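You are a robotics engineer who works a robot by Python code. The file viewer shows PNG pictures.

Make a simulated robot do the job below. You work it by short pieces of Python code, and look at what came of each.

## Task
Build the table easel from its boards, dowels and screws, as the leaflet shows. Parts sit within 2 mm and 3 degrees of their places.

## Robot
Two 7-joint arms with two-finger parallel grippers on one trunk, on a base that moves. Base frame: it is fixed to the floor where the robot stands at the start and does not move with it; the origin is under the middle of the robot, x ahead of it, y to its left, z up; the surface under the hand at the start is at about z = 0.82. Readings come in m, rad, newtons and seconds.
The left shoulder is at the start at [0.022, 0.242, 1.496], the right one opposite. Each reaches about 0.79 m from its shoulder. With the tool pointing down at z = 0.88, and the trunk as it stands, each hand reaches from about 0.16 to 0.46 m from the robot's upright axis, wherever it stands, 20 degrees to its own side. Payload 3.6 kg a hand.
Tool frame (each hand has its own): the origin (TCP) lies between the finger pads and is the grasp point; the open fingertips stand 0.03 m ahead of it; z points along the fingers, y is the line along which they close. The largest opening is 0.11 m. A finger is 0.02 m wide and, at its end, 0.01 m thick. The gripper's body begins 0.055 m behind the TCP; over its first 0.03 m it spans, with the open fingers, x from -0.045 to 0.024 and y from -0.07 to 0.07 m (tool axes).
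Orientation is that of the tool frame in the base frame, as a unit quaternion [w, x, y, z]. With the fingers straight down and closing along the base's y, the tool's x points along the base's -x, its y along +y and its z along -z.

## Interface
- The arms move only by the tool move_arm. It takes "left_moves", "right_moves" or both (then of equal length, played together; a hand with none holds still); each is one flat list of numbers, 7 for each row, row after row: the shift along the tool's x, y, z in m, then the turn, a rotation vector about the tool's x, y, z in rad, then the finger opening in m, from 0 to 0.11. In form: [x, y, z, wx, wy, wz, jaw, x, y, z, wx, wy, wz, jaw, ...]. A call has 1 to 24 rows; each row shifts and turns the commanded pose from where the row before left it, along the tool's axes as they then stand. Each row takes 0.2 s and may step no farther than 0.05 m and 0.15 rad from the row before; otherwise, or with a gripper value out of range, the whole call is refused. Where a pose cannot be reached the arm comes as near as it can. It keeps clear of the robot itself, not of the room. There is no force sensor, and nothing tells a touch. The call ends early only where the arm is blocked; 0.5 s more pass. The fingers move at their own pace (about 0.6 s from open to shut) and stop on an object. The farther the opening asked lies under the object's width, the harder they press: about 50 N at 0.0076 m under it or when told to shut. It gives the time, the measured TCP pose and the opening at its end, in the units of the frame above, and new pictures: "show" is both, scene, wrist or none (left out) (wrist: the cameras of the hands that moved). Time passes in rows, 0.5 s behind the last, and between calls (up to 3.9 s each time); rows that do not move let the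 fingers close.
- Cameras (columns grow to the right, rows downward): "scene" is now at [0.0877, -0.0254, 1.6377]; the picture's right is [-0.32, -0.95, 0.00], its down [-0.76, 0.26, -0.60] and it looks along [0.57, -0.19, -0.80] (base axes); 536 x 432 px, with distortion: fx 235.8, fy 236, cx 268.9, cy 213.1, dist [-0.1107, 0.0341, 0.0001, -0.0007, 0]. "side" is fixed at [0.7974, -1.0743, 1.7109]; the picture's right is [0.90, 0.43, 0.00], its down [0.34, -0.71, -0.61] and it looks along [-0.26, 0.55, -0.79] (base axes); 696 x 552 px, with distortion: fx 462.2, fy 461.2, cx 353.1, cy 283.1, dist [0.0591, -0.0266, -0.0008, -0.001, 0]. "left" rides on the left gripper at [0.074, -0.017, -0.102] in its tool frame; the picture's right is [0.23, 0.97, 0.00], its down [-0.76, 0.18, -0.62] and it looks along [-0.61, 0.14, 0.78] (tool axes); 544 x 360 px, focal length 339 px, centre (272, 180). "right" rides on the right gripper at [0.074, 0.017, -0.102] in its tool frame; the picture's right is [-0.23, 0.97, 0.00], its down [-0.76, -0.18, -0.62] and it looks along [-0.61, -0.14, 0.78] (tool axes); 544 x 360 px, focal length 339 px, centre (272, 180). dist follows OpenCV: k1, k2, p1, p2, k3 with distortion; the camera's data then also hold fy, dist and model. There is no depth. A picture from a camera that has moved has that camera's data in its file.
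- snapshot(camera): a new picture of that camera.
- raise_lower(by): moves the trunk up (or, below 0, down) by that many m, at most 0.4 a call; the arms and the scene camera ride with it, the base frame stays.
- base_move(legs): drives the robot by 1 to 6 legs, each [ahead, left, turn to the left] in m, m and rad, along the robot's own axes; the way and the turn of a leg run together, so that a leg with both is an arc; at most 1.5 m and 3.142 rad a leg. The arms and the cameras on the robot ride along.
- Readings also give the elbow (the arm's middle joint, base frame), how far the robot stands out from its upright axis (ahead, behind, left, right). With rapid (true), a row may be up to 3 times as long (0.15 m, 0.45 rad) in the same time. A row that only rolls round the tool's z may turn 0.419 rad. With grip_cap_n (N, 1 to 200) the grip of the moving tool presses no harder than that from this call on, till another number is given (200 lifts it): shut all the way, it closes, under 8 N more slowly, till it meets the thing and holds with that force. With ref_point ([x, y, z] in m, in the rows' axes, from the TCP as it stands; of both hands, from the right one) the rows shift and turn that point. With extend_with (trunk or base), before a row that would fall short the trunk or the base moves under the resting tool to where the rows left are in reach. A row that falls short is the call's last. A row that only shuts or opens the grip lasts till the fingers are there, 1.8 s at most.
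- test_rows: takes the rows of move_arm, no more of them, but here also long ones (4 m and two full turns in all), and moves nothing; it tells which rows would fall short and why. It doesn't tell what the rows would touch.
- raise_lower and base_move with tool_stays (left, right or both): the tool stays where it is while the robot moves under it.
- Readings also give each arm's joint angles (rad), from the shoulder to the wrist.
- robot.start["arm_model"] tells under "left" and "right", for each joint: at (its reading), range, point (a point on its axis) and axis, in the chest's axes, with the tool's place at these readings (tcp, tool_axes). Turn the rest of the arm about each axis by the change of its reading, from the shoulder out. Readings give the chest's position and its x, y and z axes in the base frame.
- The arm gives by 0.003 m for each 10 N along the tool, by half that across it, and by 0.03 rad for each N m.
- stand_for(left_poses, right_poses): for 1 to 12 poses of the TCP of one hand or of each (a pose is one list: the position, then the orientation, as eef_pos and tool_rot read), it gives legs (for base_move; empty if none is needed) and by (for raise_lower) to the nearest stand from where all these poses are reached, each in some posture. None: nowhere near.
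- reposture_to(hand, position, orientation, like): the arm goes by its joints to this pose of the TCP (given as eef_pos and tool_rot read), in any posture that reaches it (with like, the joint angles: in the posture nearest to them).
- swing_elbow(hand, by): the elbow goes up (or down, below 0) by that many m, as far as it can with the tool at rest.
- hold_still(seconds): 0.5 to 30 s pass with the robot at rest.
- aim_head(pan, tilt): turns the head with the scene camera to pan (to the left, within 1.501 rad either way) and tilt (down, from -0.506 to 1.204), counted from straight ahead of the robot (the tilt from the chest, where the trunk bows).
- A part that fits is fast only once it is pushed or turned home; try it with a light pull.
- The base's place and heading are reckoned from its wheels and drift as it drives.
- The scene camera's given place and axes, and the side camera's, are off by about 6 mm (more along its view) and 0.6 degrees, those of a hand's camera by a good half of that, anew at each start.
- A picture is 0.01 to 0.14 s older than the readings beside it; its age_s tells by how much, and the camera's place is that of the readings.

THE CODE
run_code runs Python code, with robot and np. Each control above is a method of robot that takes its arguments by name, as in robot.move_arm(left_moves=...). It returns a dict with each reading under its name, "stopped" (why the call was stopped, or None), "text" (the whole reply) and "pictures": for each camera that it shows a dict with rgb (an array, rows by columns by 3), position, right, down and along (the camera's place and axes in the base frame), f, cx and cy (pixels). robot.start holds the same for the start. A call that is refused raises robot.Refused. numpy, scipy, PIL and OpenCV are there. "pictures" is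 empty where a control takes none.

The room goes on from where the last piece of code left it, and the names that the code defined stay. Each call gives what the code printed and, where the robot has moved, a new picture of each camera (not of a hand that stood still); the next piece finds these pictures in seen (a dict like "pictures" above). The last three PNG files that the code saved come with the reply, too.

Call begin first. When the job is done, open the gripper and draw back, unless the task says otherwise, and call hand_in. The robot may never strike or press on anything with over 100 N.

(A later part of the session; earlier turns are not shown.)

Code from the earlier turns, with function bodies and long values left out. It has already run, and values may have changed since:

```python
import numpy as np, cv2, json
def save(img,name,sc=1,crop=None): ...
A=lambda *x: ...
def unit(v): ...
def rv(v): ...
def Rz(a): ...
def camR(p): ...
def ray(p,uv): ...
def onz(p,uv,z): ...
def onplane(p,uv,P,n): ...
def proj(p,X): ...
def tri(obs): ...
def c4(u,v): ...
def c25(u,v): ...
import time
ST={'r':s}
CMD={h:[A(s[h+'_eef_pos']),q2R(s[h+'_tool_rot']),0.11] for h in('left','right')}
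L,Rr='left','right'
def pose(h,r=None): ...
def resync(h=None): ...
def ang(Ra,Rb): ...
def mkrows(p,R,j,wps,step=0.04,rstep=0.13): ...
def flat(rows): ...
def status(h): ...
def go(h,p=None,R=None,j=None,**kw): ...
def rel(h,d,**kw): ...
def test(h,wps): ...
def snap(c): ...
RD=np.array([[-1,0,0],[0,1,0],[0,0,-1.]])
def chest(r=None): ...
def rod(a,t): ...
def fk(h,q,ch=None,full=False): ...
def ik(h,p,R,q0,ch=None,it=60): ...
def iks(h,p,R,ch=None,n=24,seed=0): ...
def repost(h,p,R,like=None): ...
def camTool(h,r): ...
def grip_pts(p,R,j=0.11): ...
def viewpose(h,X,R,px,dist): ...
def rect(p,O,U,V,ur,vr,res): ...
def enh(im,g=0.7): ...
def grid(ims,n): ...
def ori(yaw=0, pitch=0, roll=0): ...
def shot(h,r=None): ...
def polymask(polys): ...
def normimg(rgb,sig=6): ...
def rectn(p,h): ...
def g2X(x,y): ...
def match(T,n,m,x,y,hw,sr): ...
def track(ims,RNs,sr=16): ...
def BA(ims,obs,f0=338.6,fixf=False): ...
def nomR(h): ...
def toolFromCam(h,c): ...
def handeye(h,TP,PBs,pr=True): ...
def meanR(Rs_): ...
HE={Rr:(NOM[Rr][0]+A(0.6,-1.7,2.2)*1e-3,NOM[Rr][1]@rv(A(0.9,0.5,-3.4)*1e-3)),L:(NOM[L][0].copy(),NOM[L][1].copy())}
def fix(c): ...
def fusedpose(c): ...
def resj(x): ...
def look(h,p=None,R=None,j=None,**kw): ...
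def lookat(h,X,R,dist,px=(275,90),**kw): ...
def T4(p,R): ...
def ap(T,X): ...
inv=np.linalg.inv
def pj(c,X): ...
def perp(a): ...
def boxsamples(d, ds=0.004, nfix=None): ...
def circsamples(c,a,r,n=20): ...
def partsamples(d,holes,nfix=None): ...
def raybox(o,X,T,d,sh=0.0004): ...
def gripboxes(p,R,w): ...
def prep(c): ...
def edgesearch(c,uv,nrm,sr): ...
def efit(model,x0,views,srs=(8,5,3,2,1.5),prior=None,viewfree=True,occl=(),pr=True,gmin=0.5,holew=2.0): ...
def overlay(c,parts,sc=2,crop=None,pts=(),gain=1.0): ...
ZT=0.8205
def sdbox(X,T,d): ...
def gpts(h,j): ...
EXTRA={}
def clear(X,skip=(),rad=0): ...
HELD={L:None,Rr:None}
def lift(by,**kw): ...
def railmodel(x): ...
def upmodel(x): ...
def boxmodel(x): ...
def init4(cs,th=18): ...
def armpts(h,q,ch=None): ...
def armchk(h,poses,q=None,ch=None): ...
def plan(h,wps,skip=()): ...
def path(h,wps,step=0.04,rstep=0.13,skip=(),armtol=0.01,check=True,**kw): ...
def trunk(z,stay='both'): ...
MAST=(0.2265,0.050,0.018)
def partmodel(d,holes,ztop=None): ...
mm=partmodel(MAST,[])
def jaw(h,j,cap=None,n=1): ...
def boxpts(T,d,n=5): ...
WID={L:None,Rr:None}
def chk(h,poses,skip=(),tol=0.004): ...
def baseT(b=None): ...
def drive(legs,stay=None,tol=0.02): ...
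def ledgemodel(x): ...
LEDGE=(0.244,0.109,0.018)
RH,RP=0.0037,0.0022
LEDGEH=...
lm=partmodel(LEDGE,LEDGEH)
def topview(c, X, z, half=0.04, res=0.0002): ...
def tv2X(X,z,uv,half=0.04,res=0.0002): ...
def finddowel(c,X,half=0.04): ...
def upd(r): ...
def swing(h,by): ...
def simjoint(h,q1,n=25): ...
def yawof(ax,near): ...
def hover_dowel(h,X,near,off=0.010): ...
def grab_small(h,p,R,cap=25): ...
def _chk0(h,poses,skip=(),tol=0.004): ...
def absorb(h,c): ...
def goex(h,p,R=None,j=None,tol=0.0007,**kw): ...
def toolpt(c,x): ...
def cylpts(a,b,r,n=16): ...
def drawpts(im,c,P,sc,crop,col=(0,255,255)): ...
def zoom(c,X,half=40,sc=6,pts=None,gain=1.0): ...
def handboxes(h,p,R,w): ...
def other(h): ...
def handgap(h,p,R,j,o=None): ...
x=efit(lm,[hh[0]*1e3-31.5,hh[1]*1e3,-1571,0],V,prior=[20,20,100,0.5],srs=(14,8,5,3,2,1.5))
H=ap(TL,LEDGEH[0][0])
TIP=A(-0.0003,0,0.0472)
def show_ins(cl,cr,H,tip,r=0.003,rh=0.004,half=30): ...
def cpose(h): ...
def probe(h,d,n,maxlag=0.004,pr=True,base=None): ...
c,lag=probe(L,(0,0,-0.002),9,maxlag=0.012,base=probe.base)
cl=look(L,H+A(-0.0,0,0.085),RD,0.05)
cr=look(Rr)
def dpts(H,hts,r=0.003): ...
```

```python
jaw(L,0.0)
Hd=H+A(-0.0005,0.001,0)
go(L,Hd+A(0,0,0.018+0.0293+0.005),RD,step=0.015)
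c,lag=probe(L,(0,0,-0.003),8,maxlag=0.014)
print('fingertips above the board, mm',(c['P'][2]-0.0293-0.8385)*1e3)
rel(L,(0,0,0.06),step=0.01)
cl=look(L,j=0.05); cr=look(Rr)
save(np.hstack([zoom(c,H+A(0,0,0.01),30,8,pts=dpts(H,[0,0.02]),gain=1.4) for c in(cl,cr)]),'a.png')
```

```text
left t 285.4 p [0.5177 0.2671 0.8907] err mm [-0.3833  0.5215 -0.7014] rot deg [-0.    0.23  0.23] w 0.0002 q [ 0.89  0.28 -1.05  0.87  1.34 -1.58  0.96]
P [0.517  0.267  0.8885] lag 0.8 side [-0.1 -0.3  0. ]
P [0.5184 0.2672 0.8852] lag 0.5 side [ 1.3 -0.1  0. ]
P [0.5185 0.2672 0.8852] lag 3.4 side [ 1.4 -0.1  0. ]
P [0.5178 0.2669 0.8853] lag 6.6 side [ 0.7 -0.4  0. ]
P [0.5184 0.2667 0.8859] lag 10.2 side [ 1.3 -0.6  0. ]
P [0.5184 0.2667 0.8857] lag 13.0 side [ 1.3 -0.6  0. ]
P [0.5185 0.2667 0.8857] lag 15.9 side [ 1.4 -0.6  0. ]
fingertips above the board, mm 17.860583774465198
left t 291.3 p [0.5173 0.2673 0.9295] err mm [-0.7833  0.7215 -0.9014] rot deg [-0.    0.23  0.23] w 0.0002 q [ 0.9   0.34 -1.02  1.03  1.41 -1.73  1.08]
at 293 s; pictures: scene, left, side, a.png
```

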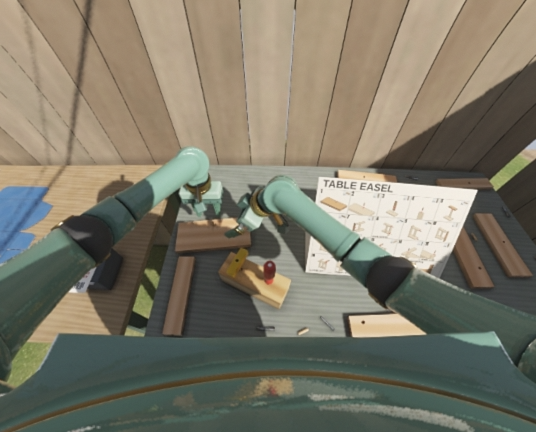

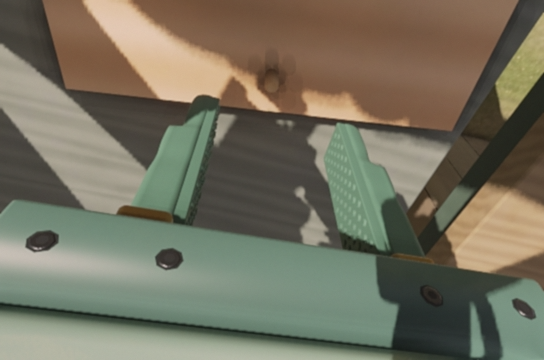

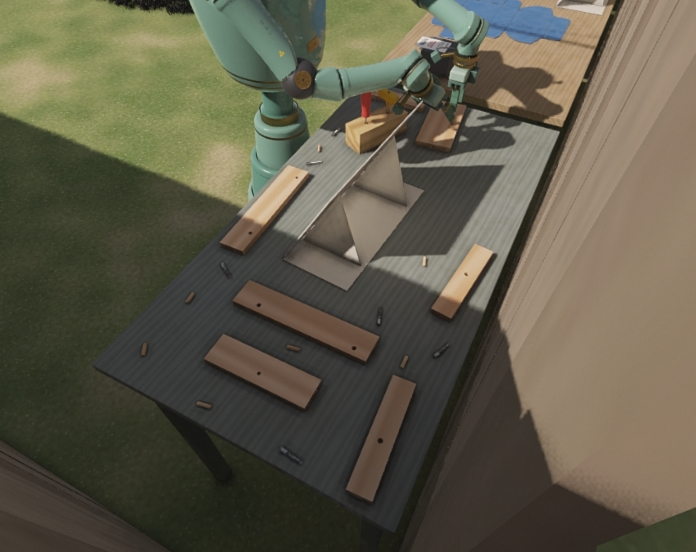

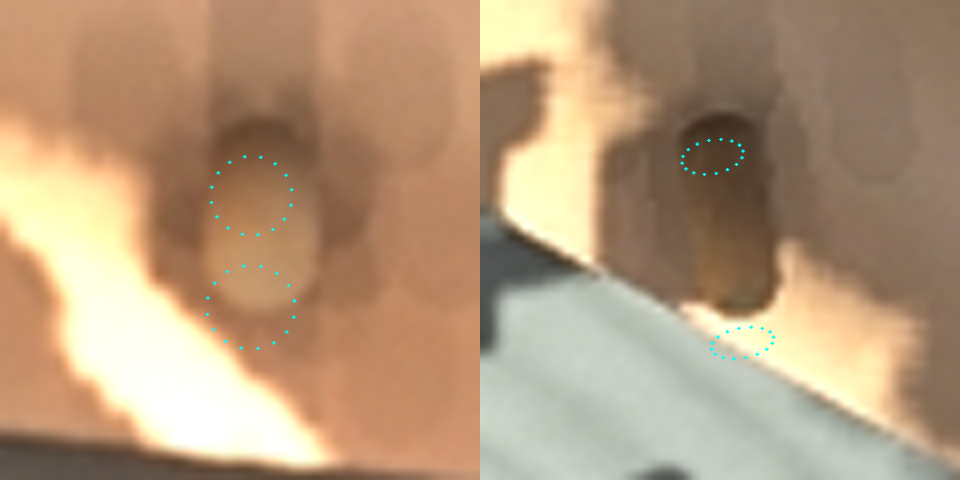

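```python
V=[cl,look(L,(0.47,0.24,1.0),ori(0,-3),0.11)]
x=efit(lm,x,V,prior=[20,20,100,0.3]); xL=x.copy(); TL=lm(x)[0][0]; H=ap(TL,LEDGEH[0][0]); print(H)
path(Rr,[(CMD[Rr][0]+A(0,-0.03,0.07),None),((0.43,0.03,1.10),ori(65,45))],quiet=True)
wps=[((0.40,0.32,1.0),ori(-80,0)),((0.27,0.335,0.98),ori(-170,0))]
plan(L,wps); path(L,wps,quiet=True)
V=[look(L),look(L,(0.21,0.335,0.96),ori(-180,-5)),look(L,(0.35,0.335,0.96),ori(-180,-5))]
xm_=efit(mm,[289,336,0,0],V,prior=[20,20,50,0.3],srs=(12,8,5,3,2,1.5))
save(grid([overlay(c,mm(xm_),1.2,(0,0,544,270)) for c in V],2),'a.png')
```

```text
fit n 209 med px 0.15 in 0.86 x [  485.66   262.65 -1461.03     0.72] sd [0.36 0.36 2.04 0.24]
[0.517  0.2661 0.8392]
hand {} arm {} q [ 0.44  1.05 -0.98  2.25  1.46 -1.84 -1.34] True | every row is in reach
fit n 210 med px 0.27 in 0.78 x [285.74 335.7    1.62   0.16] sd [0.48 0.29 2.55 0.29]
at 305 s; pictures: scene, right, left, side, a.png
```

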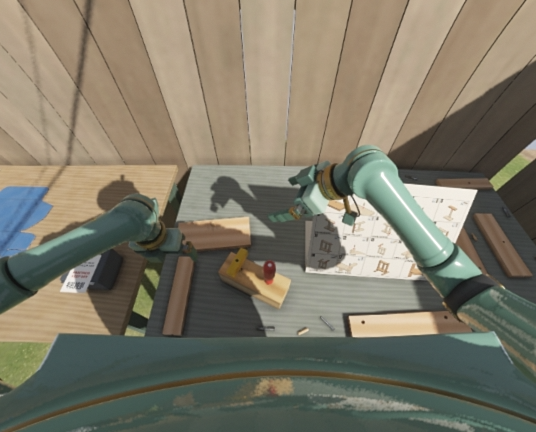

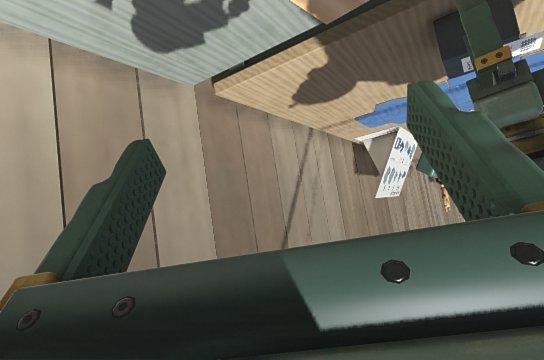

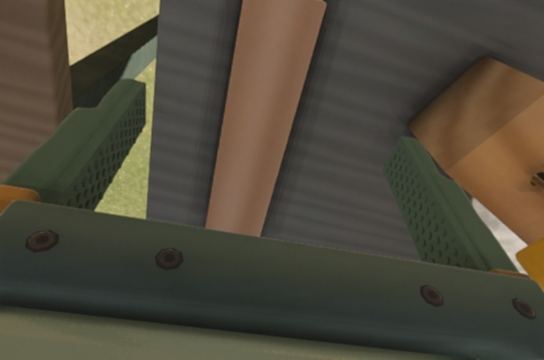

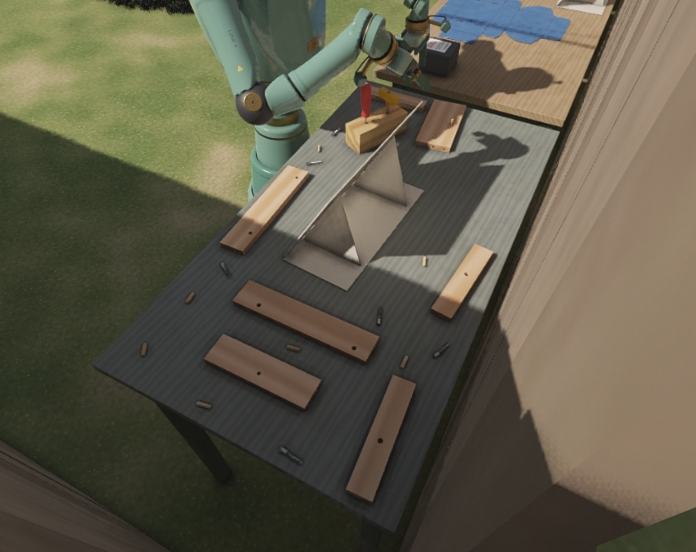

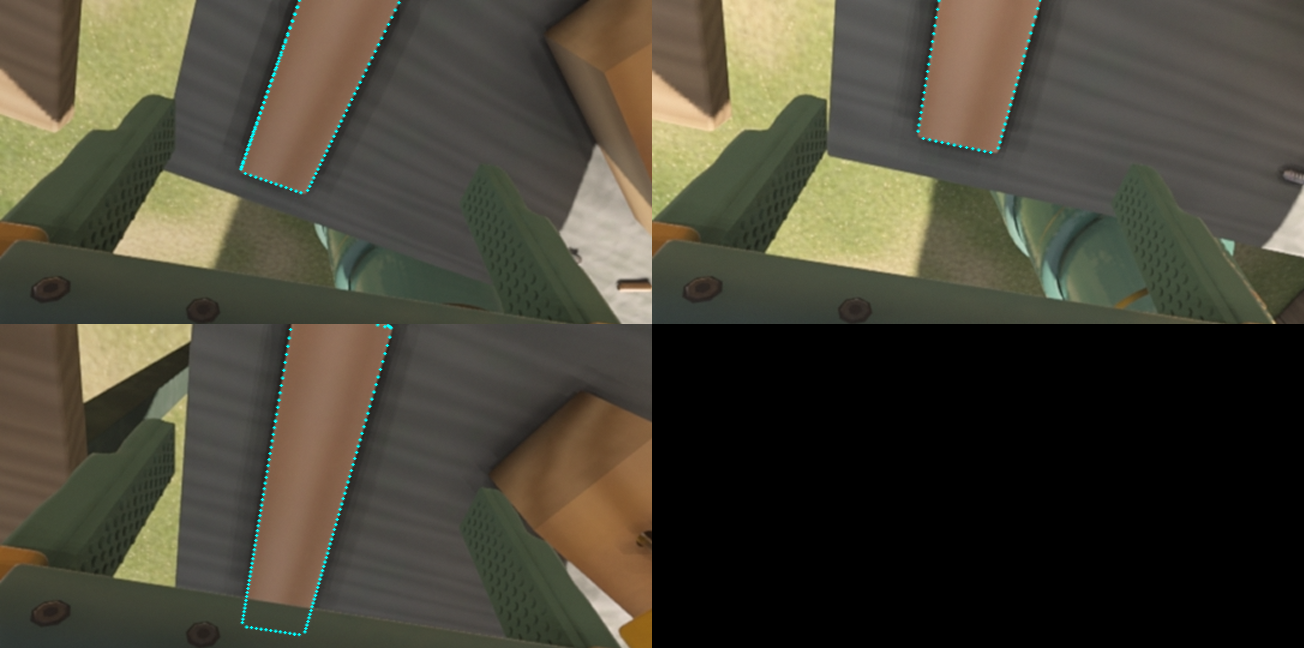

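```python
pm=A(xm_[0],xm_[1],0)*1e-3; Rg=ori(-180+np.degrees(xm_[2]*1e-3),0)
c=goex(L,pm+A(0,0,0.885),Rg,0.075)
c=look(L,pm+A(0,0,ZT+0.031),step=0.012)
w=jaw(L,0.0,cap=200); WID[L]=w; c=look(L); print(w,c['P'])
Tm=mm(xm_)[0][0].copy(); Tm[2,3]=ZT+0.009
GM=inv(T4(c['P'],c['R']))@Tm; print(GM)
HELD[L]=boxpts(GM,A(MAST))
rel(L,(0,0,0.08),step=0.02,quiet=True)
yawL=np.degrees(xL[2]*1e-3)+90
Rh=ori(-180+yawL,-90)
pt=H+A(0,0,0.018+0.11325+0.012)-Rh@A(GM[0,3],0,GM[2,3])
wps=[((0.36,0.32,1.02),ori(-180,-25)),((0.46,0.29,1.03),ori(-178,-70)),(pt+A(0,0,0.02),Rh)]
plan(L,wps)
```

```text
0.0494 [0.2858 0.3351 0.8517]
[[ 1.      0.0029  0.0026 -0.0001]
 [ 0.003  -1.     -0.0047 -0.0005]
 [ 0.0025  0.0047 -1.      0.0222]
 [ 0.      0.      0.      1.    ]]
hand {'key': 0.028} arm {'key': 0.022} q [ 0.34  0.52 -1.04  1.59 -0.85 -1.2  -0.96] True | every row is in reach
at 312 s; pictures: scene, left, side
```

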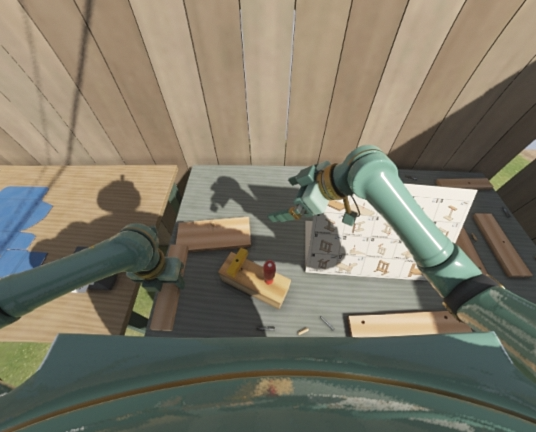

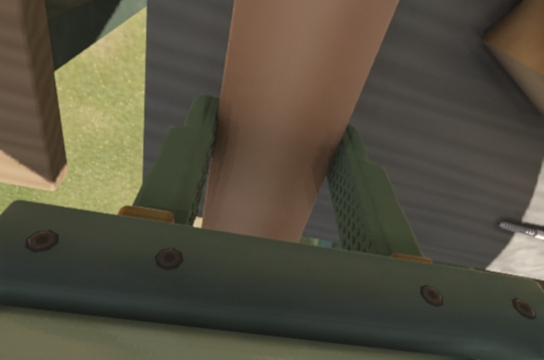

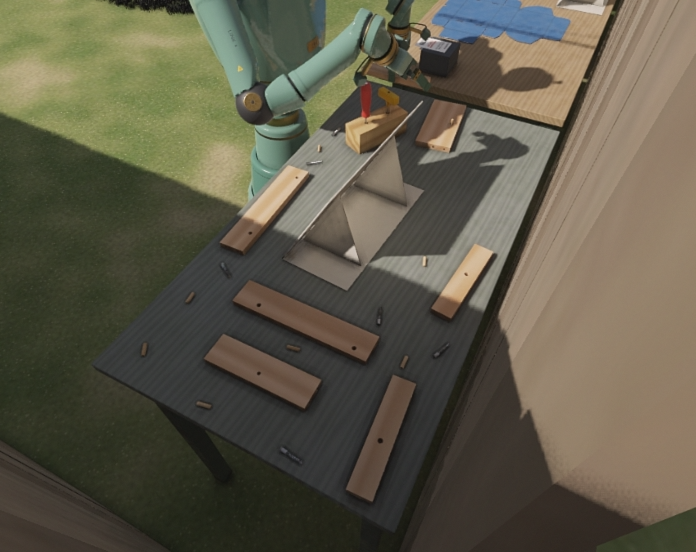

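```python
path(L,wps)
GM[1,3]=0; GM[:3,:3]=np.diag([1,-1,-1.])
plan(L,[(pt-A(0,0,0.03),Rh)])
for yaw,pit,dist in[(70,38,0.29),(80,40,0.27),(90,40,0.26),(90,30,0.27),(100,35,0.26)]:
    R=ori(yaw,pit); p=viewpose(Rr,H+A(0,0,0.015),R,(275,70),dist); print(yaw,pit,p,'gap',round(handgap(Rr,p,R,0.09,[pt-A(0,0,0.02),Rh,0.05]),3))
    plan(Rr,[(p+A(0,-0.03,0.08),R,0.09),(p,R,0.09)])
```

```text
left t 315.5 p [0.495  0.2628 1.0042] err mm [ 0.121  -0.8684  1.5824] rot deg [0.23 0.18 0.12] w 0.0494 q [ 0.35  0.52 -1.04  1.6  -0.84 -1.21 -0.97]
hand {'holder': 0.028, 'key': 0.012} arm {'holder': 0.018, 'key': 0.007} q [ 0.35  0.45 -1.08  1.38 -0.98 -1.19 -0.78] True | every row is in reach
70 38 [0.4689 0.1503 0.9737] gap -0.011
hand {} arm {} q [ 0.64  0.04 -0.84  1.31  1.11 -1.29 -0.12] True | every row is in reach
80 40 [0.4934 0.1565 0.9593] gap -0.005
hand {'leaflet': 0.018} arm {'leaflet': 0.038} q [ 0.73 -0.05 -0.78  1.01  1.29 -1.25 -0.52] True | every row is in reach
90 40 [0.5135 0.1627 0.9544] gap 0.009
hand {'leaflet': 0.005} arm {'leaflet': 0.023} q [ 0.9  -0.18 -0.73  0.59  1.47 -1.27 -0.9 ] True | every row is in reach
90 30 [0.5128 0.174  0.9772] gap 0.001
hand {'leaflet': 0.026} arm {} q [ 0.97 -0.21 -0.85  0.63  1.39 -1.38 -0.64] True | every row is in reach
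100 35 [0.5299 0.1726 0.963 ] gap 0.021
hand {'leaflet': 0.0} arm {'leaflet': 0.047} q [ 0.96 -0.23 -0.69  0.53  1.41 -1.44 -0.93] False | right hand would fall short: row 2 (row 2: the arm is stretched; short by 0.039 m and 0.0 rad; the last pose is in reach with the trunk moved by -0.15 m; with extend_with the robot looks for a place from which the rows are in reach)
at 315 s; pictures: scene, left, side
```

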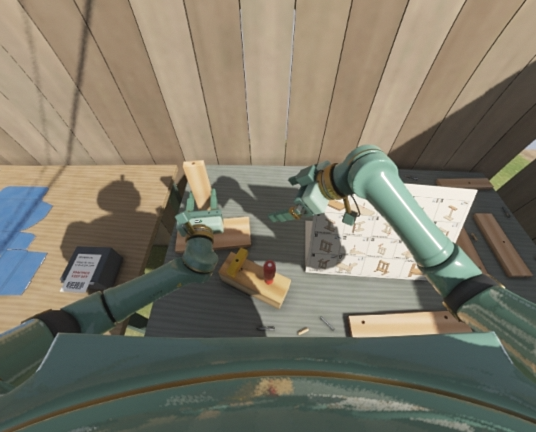

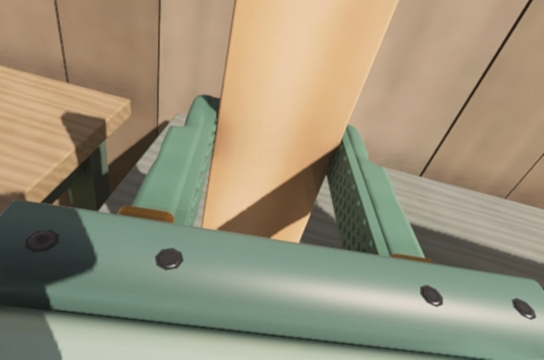

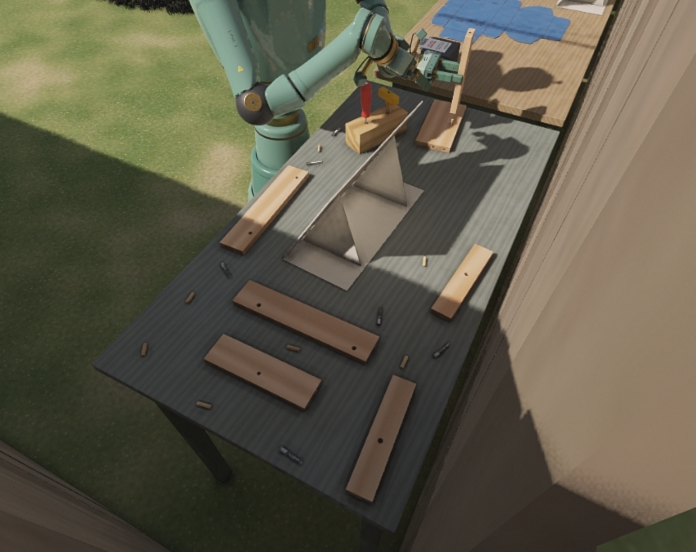

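```python
def campose(h,p,R):
    M=R@HE[h][1]; return {'position':p+R@HE[h][0],'right':M[:,0],'down':M[:,1],'along':M[:,2],'M':M,'f':338.6,'cx':272.,'cy':180.}
def visible(h,p,R,j,X,occ=()):
    c=campose(h,p,R); uv=pj(c,X); ok=(uv[:,0]>10)&(uv[:,0]<534)&(uv[:,1]>8)&(uv[:,1]<300)&((X-c['position'])@c['along']>0.05)
    for T,d in gripboxes(p,R,j)+list(occ): ok&=~raybox(c['position'],X,T,A(d)+0.003)
    return ok
def findview(h,X,others,yaws,pitches,occ=(),solid=(),jaws=(0.0,0.11),dists=(0.2,0.23,0.26,0.29,0.32,0.36),gap=0.025,n=3,rolls=(0,),pxs=((275,70),(275,110),(170,80),(380,70))):
    X=np.atleast_2d(X); ctr=X.mean(0); out=[]; q0=ST['r'][h+'_joint angles']; ch=chest()
    OB=[b for o in others for b in handboxes(other(h),*o)]+list(solid)
    for dist in dists:
      for yaw in yaws:
        for pit in pitches:
          for rl in rolls:
           R=ori(yaw,pit,rl)
           for px in pxs:
            p=viewpose(h,ctr,R,px,dist)
            for j in jaws:
                if not visible(h,p,R,j,X,list(occ)+OB[:7]).all(): continue
                G=p+gpts(h,j)@R.T; g=min([sdbox(G,T,d).min() for T,d in OB]+list(clear(G).values()))
                if g<gap: continue
                q,ok=ik(h,p,R,q0,ch,it=25)
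                if not ok or q[3]<0.6: continue
                AP=armpts(h,q,ch); ga=min(list(clear(AP,rad=0.05).values())+[sdbox(AP,T,d).min()-0.05 for T,d in OB])
                if ga<0.02: continue
                out.append((dist-min(g,ga,0.045),p,R,j,(yaw,pit,rl,px,dist,round(g,3),round(ga,3))))
      if len(out)>=n: break
    out.sort(key=lambda x:x[0])
    for o in out[:n]: print(o[1],o[3],o[4])
    return [o[1:4] for o in out]
Xv=np.array([H+A(dx,dy,z) for dx in(-0.012,0.012) for dy in(-0.025,0.025) for z in(0,0.06)])
t0=time.time()
vw=findview(Rr,Xv,[(pt-A(0,0,0.03),Rh,0.05),(pt+A(0,0,0.02),Rh,0.05)],(55,65,75,85),(25,35,45,55),solid=[(T4(H+A(0,0,0.13),Rz(0.1)),(0.02,0.05,0.26))]*0,gap=0.02); print(time.time()-t0)
```

```text
[0.5075 0.1217 0.9776] 0.0 (55, 35, 0, (380, 70), 0.29, np.float64(0.026), 0.057)
[0.5327 0.1222 0.9776] 0.0 (65, 35, 0, (380, 70), 0.29, 0.023, 0.033)
[0.4982 0.0976 0.9929] 0.0 (55, 35, 0, (380, 70), 0.32, 0.041, 0.054)
0.7750263214111328
at 315 s; pictures: none, as the robot has not moved
```

```python
po,Ro,jo=vw[0]
path(Rr,[((0.47,0.06,1.07),Ro,jo),(po,Ro,jo)],quiet=True)
Tgoal=TL@T4((0,0.0315,0.009+0.11325),np.array([[0,0,1.],[0,0,0],[0,0,0]]))
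# mast frame: x up, y along the tool's -y, z toward the robot
def mast_goal(TL,gap): 
    Rm=TL[:3,:3]@np.array([[0,0,1.],[-1,0,0],[0,-1,0]]).T
    return T4(ap(TL,(0,0.0315,0.009+0.11325+gap)),Rm)
Tt=mast_goal(TL,0.024)@inv(GM); print(Tt[:3,:3]-Rh)
cl=goex(L,Tt[:3,3],Tt[:3,:3],step=0.01,armtol=0.0); cr=look(Rr)
Tmast=T4(cl['P'],cl['R'])@GM
def dT(x): return T4(A(x[:3])*1e-3,rv(A(x[3:6])*1e-3))
def about(T,x,piv=None):
    # small world-frame correction about a pivot
    piv=T[:3,3] if piv is None else piv; R=rv(A(x[3:6])*1e-3); return T4(piv+A(x[:3])*1e-3+R@(T[:3,3]-piv),R@T[:3,:3])
def m2(x): return [(about(TL,np.r_[x[0:3],0,0,x[3]]),LEDGE,[]),(about(Tmast,np.r_[x[0:3]+x[4:7],x[7:10]],H),MAST,[])]
occ=handboxes(L,cl['P'],cl['R'],0.05)
x=efit(m2,np.zeros(10),[cr],prior=[1.5,1.5,1.5,4,1.5,1.0,1,5,5,5],occl=occ,srs=(4,3,2,1.5))
im=overlay(cr,m2(x),3,(240,0,544,220),gain=1.3); save(im,'a.png')
foot=ap(m2(x)[1][0],(-0.11325,0,0)); hole=ap(m2(x)[0][0],LEDGEH[0][0]); print((foot-hole)*1e3)
```

```text
[[-0.  0. -0.]
 [-0.  0.  0.]
 [-0.  0.  0.]]
fit n 122 med px 0.25 in 0.76 x [ 0.98  0.03 -0.07 -0.05  0.94  0.36  0.67 -0.55  0.12  0.41] sd [0.53 1.28 0.75 2.81 0.61 0.92 0.83 4.91 4.5  4.7 ]
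[ 1.4866 -0.3774 25.2879]
at 321 s; pictures: scene, right, left, side, a.png
```

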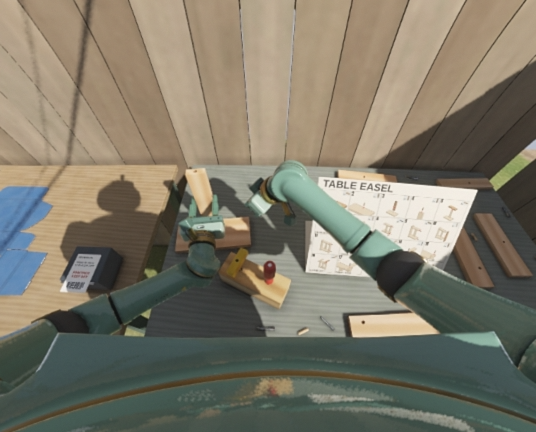

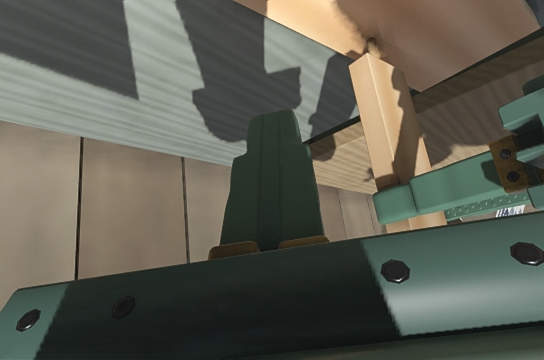

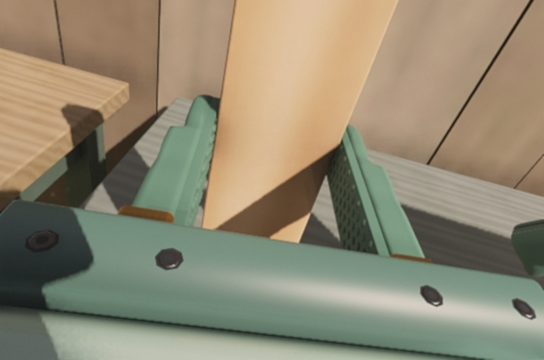

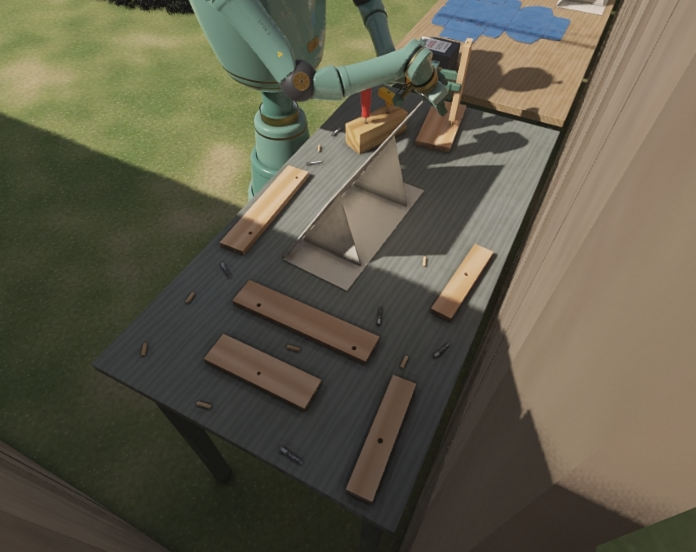

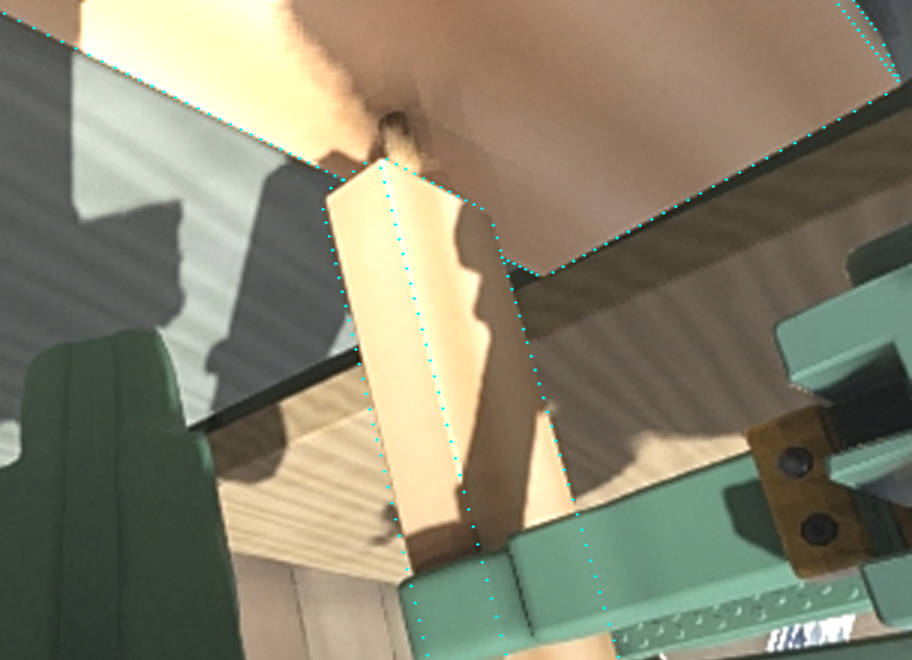

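```python
rel(L,(-0.001,0.0003,-0.004),quiet=True)
c,lag=probe(L,(0,0,-0.002),8,maxlag=0.003)
print('gap mm',(ap(T4(c['P'],c['R'])@GM,(-0.11325,0,0))-H)*1e3)
```

```text
P [0.4943 0.2637 0.9713] lag 0.1 side [0.7 0.3 0. ]
P [0.4932 0.2643 0.9689] lag -0.3 side [-0.4  1.   0. ]
P [0.4934 0.2625 0.9673] lag 0.2 side [-0.2 -0.9  0. ]
P [0.4932 0.2631 0.9655] lag 0.4 side [-0.4 -0.2  0. ]
P [0.4934 0.2621 0.9654] lag 2.2 side [-0.2 -1.2  0. ]
P [0.4929 0.2625 0.9643] lag 3.1 side [-0.7 -0.8  0. ]
gap mm [-0.6721 -1.2357 11.9212]
at 324 s; pictures: scene, left, side
```

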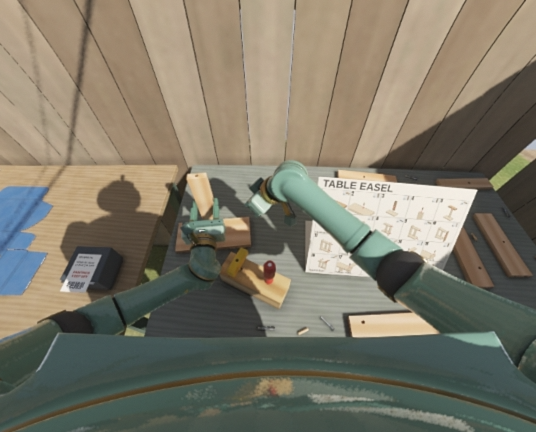

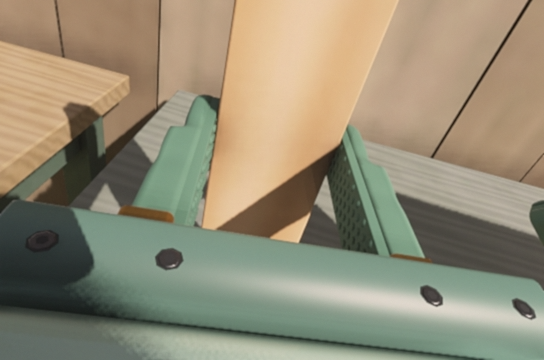

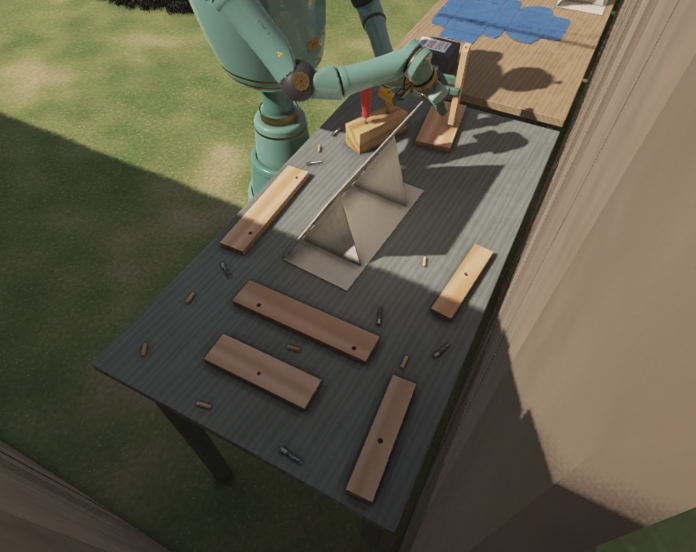

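```python
c,lag=probe(L,(0,0,-0.0015),8,maxlag=0.0045,base=probe.base)
print('gap mm',(ap(T4(c['P'],c['R'])@GM,(-0.11325,0,0))-H)*1e3); status(L)
cr=look(Rr); Tmast=T4(c['P'],c['R'])@GM
x=efit(m2,np.zeros(10),[cr],prior=[1.5,1.5,1.5,4,1.5,1.0,3,15,15,15],occl=handboxes(L,c['P'],c['R'],0.05),srs=(4,3,2,1.5))
save(overlay(cr,m2(x),3,(240,0,544,220),gain=1.3),'a.png')
foot=ap(m2(x)[1][0],(-0.11325,0,0)); hole=ap(m2(x)[0][0],LEDGEH[0][0]); print((foot-hole)*1e3)
```

```text
P [0.4936 0.2629 0.9619] lag 2.2 side [ 0.  -0.4  0. ]
P [0.4933 0.2627 0.9615] lag 3.3 side [-0.3 -0.6  0. ]
P [0.4935 0.2618 0.9609] lag 4.2 side [-0.1 -1.6  0. ]
P [0.4936 0.2618 0.9604] lag 5.2 side [ 0.  -1.6  0. ]
gap mm [-0.268  -1.781   7.9712]
left t 325.5 p [0.4939 0.2617 0.9599] err mm [ 0.021  -2.2684  5.2824] rot deg [ 0.03 -0.49  0.2 ] w 0.0494 q [ 0.34  0.46 -1.07  1.41 -0.97 -1.2  -0.8 ]
fit n 120 med px 0.19 in 0.75 x [  0.2    0.06  -1.    -0.56   0.37   0.35   2.31  -3.45   1.64 -11.74] sd [ 0.72  1.29  0.96  2.88  0.86  0.94  1.32 13.42  7.72 11.52]
[ 0.0881 -1.3789 10.2876]
at 326 s; pictures: scene, left, side, a.png
```

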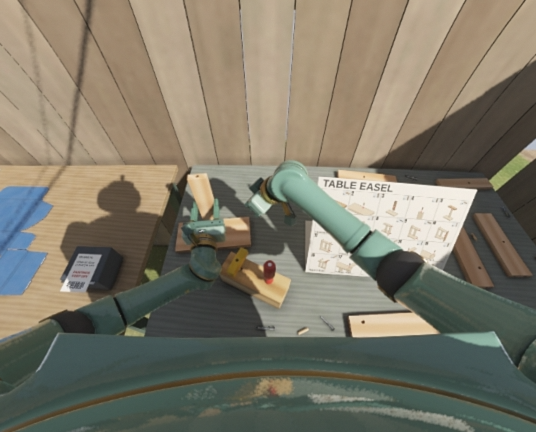

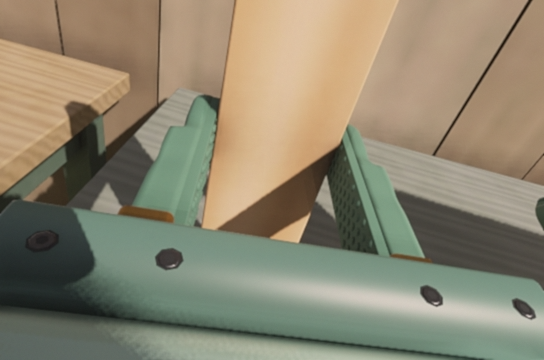

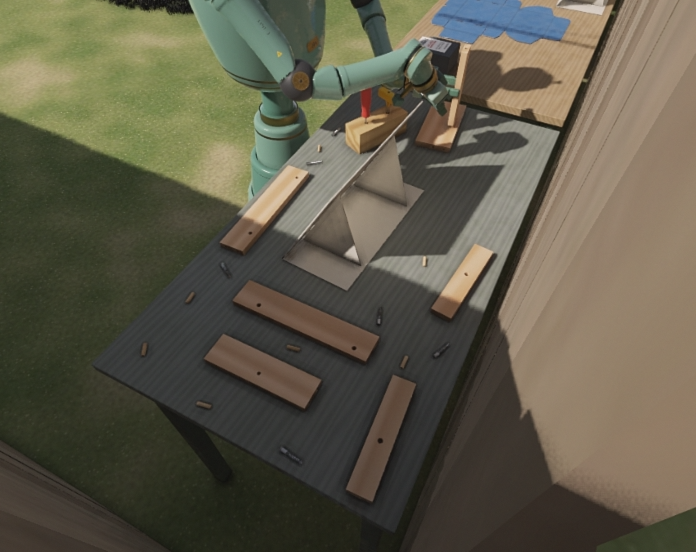

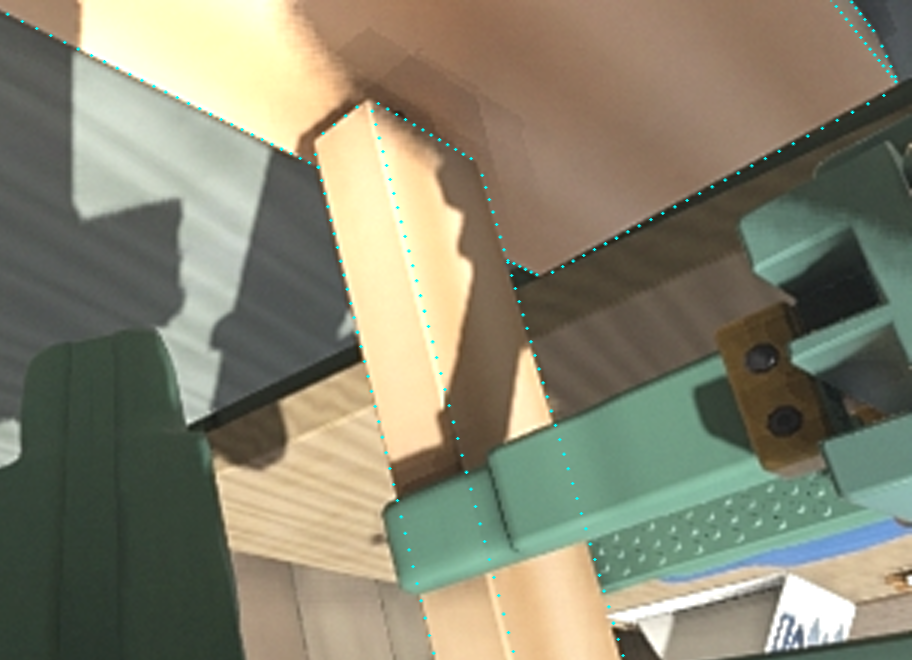

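```python
rel(L,(0,-0.001,0.005),quiet=True,check=False)
jaw(L,0.08); WID[L]=None; HELD[L]=None
EXTRA['mast']=(T4(H+A(0,0,0.125),TL[:3,:3]),A(0.05,0.018,0.24))
path(L,[(CMD[L][0]+A(-0.03,0.0,0.03),None),(CMD[L][0]+A(-0.06,0.03,0.08),None)],armtol=0,quiet=True)
Rt=ori(-180+yawL,0)
wps=[((0.44,0.29,1.13),ori(-180+yawL,-60)),((0.47,0.27,1.16),ori(-140,-20)),((0.50,0.266,1.17),ori(-60,0)),((0.50,0.266,1.17),ori(yawL,0))]
plan(L,wps)
path(L,wps)
cl=look(L,(0.51,0.266,1.15),ori(yawL,0)); cr=look(Rr)
```

```text
hand {} arm {} q [ 0.99 -0.38  0.41  1.31  0.62 -2.84  1.08] False | every row is in reach
left t 336.7 p [0.4985 0.2664 1.1701] err mm [-1.5  0.4  0.1] rot deg [-0.22 -0.13 -0.1 ] w 0.0794 q [ 1.64  0.62 -1.61  1.51  2.2  -1.87  1.59]
at 338 s; pictures: scene, left, side
```

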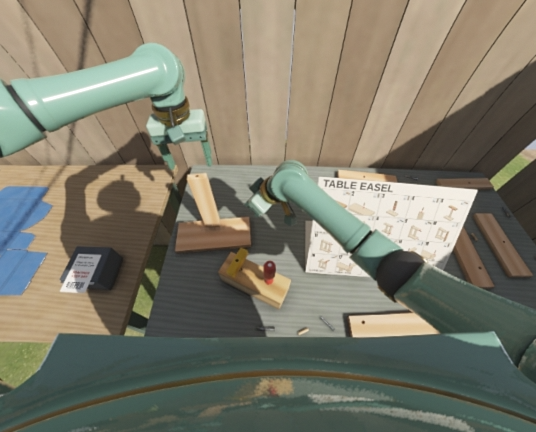

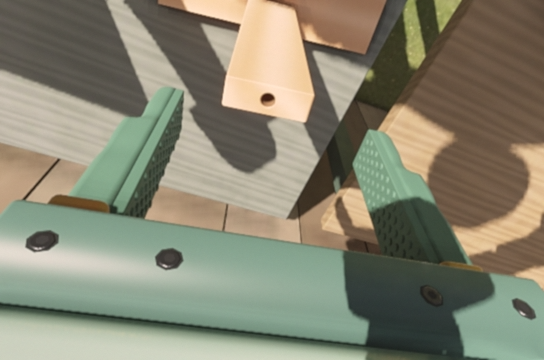

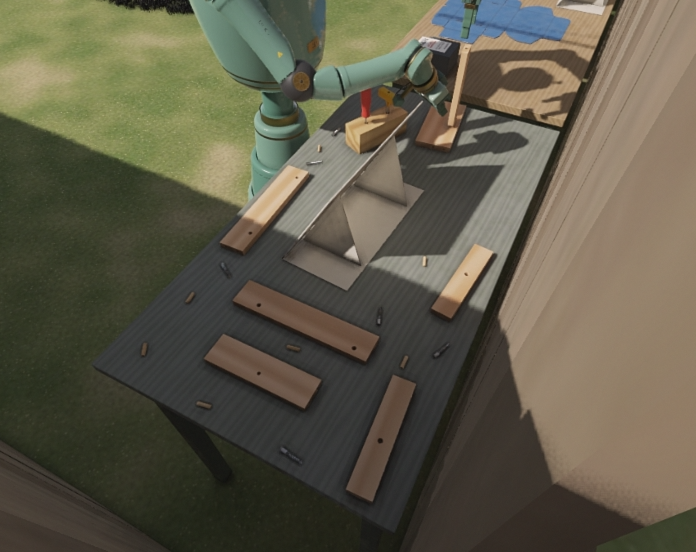

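```python
I3=np.eye(3); ZS=0.12225; YB,YF=0.006,-0.028; UL=0.3416; UC=-ZS-0.061+UL/2
def P_(c,d,holes): return [T4(c,I3),A(d),[(A(h)-A(c),A(a),r) for h,a,r in holes]]
PART={
 'ledge':P_((0,-0.0315,-ZS),(0.244,0.109,0.018),[((-.122,YB,-ZS),(-1,0,0),RH),((-.122,YF,-ZS),(-1,0,0),RP),((.122,YF,-ZS),(1,0,0),RH),((.122,YB,-ZS),(1,0,0),RP)]),
 'mast':P_((0,0,0),(0.05,0.018,0.2265),[((0,0,0.11325),(0,0,1),RH)]),
 'rail':P_((0,-0.011,ZS),(0.244,0.068,0.018),[((-.122,YB,ZS),(-1,0,0),RH),((-.122,YF,ZS),(-1,0,0),RP),((.122,YF,ZS),(1,0,0),RH),((.122,YB,ZS),(1,0,0),RP),((0,0,ZS-0.009),(0,0,-1),RH)]),
 'upL':P_((-0.131,-0.011,UC),(0.018,0.068,UL),[((-.14,YF,-ZS),(-1,0,0),0.0051),((-.14,YF,ZS),(-1,0,0),0.0051),((-.131,YF,UC-UL/2),(0,0,-1),RH),((-.131,YB,UC-UL/2),(0,0,-1),RP),((-.122,YB,-ZS),(1,0,0),RH),((-.122,YB,ZS),(1,0,0),RH)]),
 'upR':P_((0.131,-0.011,UC),(0.018,0.068,UL),[((.14,YB,-ZS),(1,0,0),0.0051),((.14,YB,ZS),(1,0,0),0.0051),((.131,YF,UC-UL/2),(0,0,-1),RH),((.131,YB,UC-UL/2),(0,0,-1),RP),((.122,YF,-ZS),(-1,0,0),RH),((.122,YF,ZS),(-1,0,0),RH)])}
def asm(TE,names,noholes=()): return [(TE@PART[n][0],PART[n][1],[] if n in noholes else PART[n][2]) for n in names]
TE=TL@inv(PART['ledge'][0])
def m3(x):
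    T=about(TE,np.r_[x[0:3],0,0,x[3]]); return asm(T,['ledge'])+asm(about(T,np.r_[0,0,x[4:8]],ap(T,(0,0,-0.11325))),['mast'])
x=efit(m3,[0,0,0,0,9,0,0,0],[cl,cr],prior=[2,2,.5,6,5,30,30,30],srs=(10,6,4,3,2,1.5))
top=ap(m3(x)[1][0],(0,0,0.11325)); print(top)
save(grid([overlay(c,m3(x),1.2,(0,0,544,270)) for c in(cl,cr)],2),'a.png')
```

```text
fit n 363 med px 0.16 in 0.93 x [  0.57  -0.68  -0.36  -0.98  10.37   1.38  -3.   -16.58] sd [0.42 0.58 0.39 2.42 0.64 2.13 1.97 8.15]
[0.5169 0.2651 1.0757]
at 338 s; pictures: a.png
```

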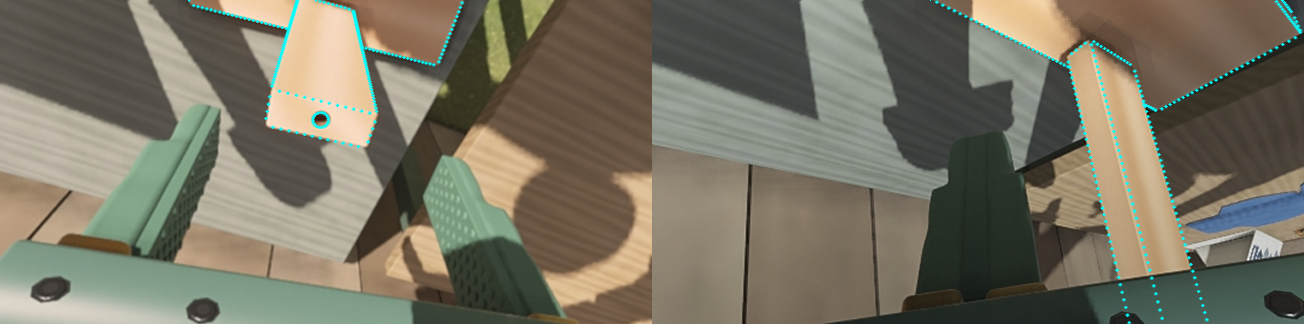

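```python
V=[cl,cr,look(L,(0.53,0.24,1.14),ori(yawL,-12),0.11),look(L,(0.52,0.29,1.14),ori(-60,-8),0.11)]
x=efit(m3,x,V,prior=[2,2,.5,6,5,30,30,30],srs=(4,3,2,1.5))
top=ap(m3(x)[1][0],(0,0,0.11325)); print(top)
save(grid([overlay(c,m3(x),1.2,(0,0,544,270)) for c in V[2:]],2),'a.png')
```

```text
fit n 699 med px 0.2 in 0.87 x [  0.55  -0.73  -0.36  -1.    10.3    0.94  -3.46 -11.09] sd [0.32 0.37 0.35 2.05 0.5  1.35 1.3  6.49]
[0.5167 0.2652 1.0757]
at 342 s; pictures: scene, left, side, a.png
```

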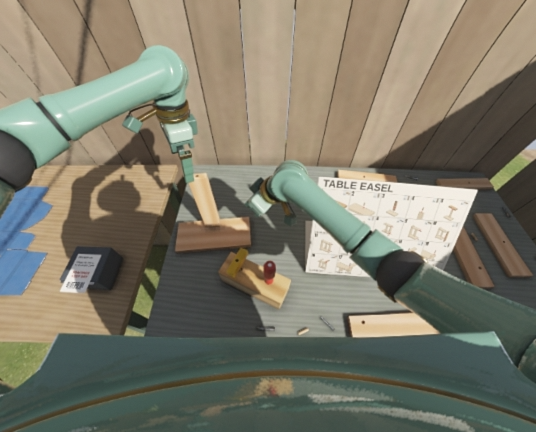

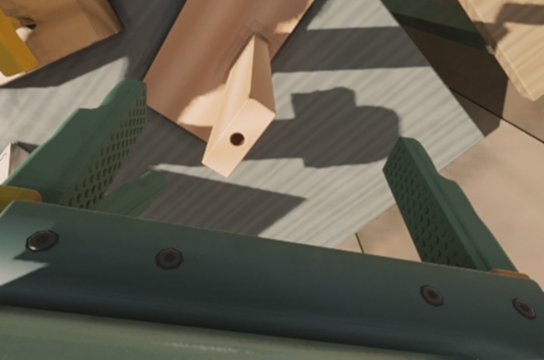

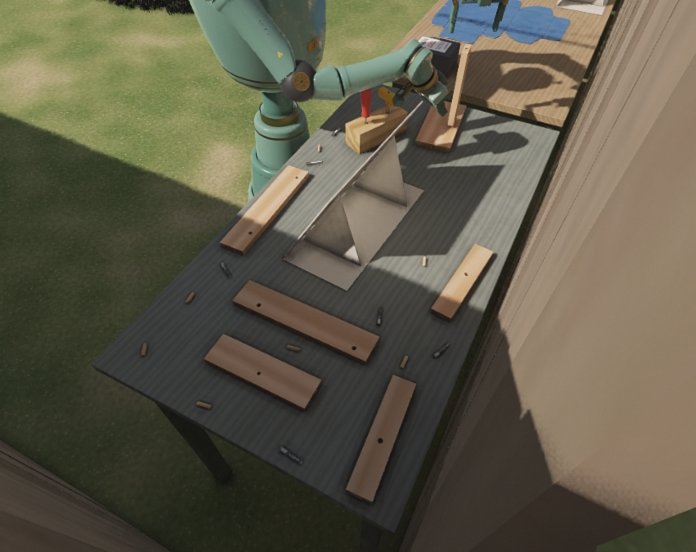

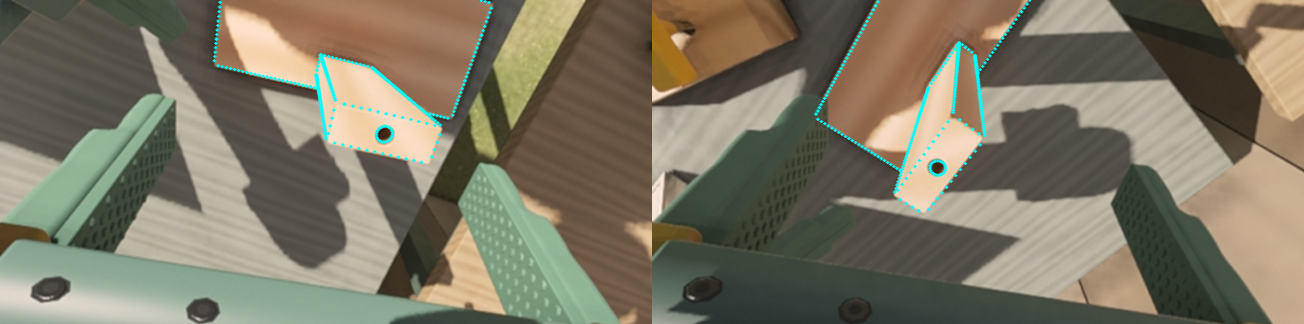

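```python
FT=0.0293
def press(h,top,R,maxlag=0.016,stepz=0.003,n=14,pr=True):
    c=goex(h,top+A(0,0,FT+0.006),R,0.0,skip=tuple(EXTRA))
    e0=c['P']-CMD[h][0]; log=[]
    for i in range(n):
        go(h,CMD[h][0]-A(0,0,stepz),step=0.003,quiet=True,check=False,skip=('table',)+tuple(EXTRA),show='wrist')
        c=cpose(h); e=c['P']-CMD[h][0]-e0; log.append((round((c['P'][2]-FT-top[2])*1e3,1),round(e[2]*1e3,1)))
        if e[2]>maxlag: break
    print('(sink, lag) mm',[(float(a),float(b)) for a,b in log],'side',(e[:2]*1e3).round(1))
    zf=c['P'][2]-FT
    go(h,A(CMD[h][0][0],CMD[h][0][1],top[2]+FT+0.03),step=0.01,quiet=True,check=False,skip=('table',)+tuple(EXTRA))
    return zf
go(L,top+A(0,0,0.06),ori(yawL,0),0.0,quiet=True)
zf=press(L,top,ori(yawL,0)); print('top z',zf,'expected',0.8385+0.2265)
V=[look(L,(0.52,0.25,1.13),ori(yawL,-8),0.11),look(Rr)]
x=efit(m3,np.r_[x[:4],0,x[5:]],V,prior=[2,2,.5,6,5,30,30,30],srs=(5,3,2,1.5))
save(overlay(V[1],[],4,(300,0,460,130),gain=1.2),'a.png')
```

```text
(sink, lag) mm [(3.6, 0.7), (0.6, 0.7), (0.6, 3.7), (0.2, 6.3), (-0.7, 8.4), (-2.2, 10.0), (-3.7, 11.4), (-5.8, 12.3), (-6.0, 15.1), (-7.8, 16.3)] side [ 0.4 -1.5]
top z 1.0678659533150305 expected 1.065
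fit n 325 med px 0.18 in 0.91 x [  0.79  -0.68  -0.86  -2.43   2.69   1.99  -3.21 -16.11] sd [0.42 0.59 0.4  2.54 0.81 2.15 1.97 7.33]
at 355 s; pictures: scene, left, side, a.png
```

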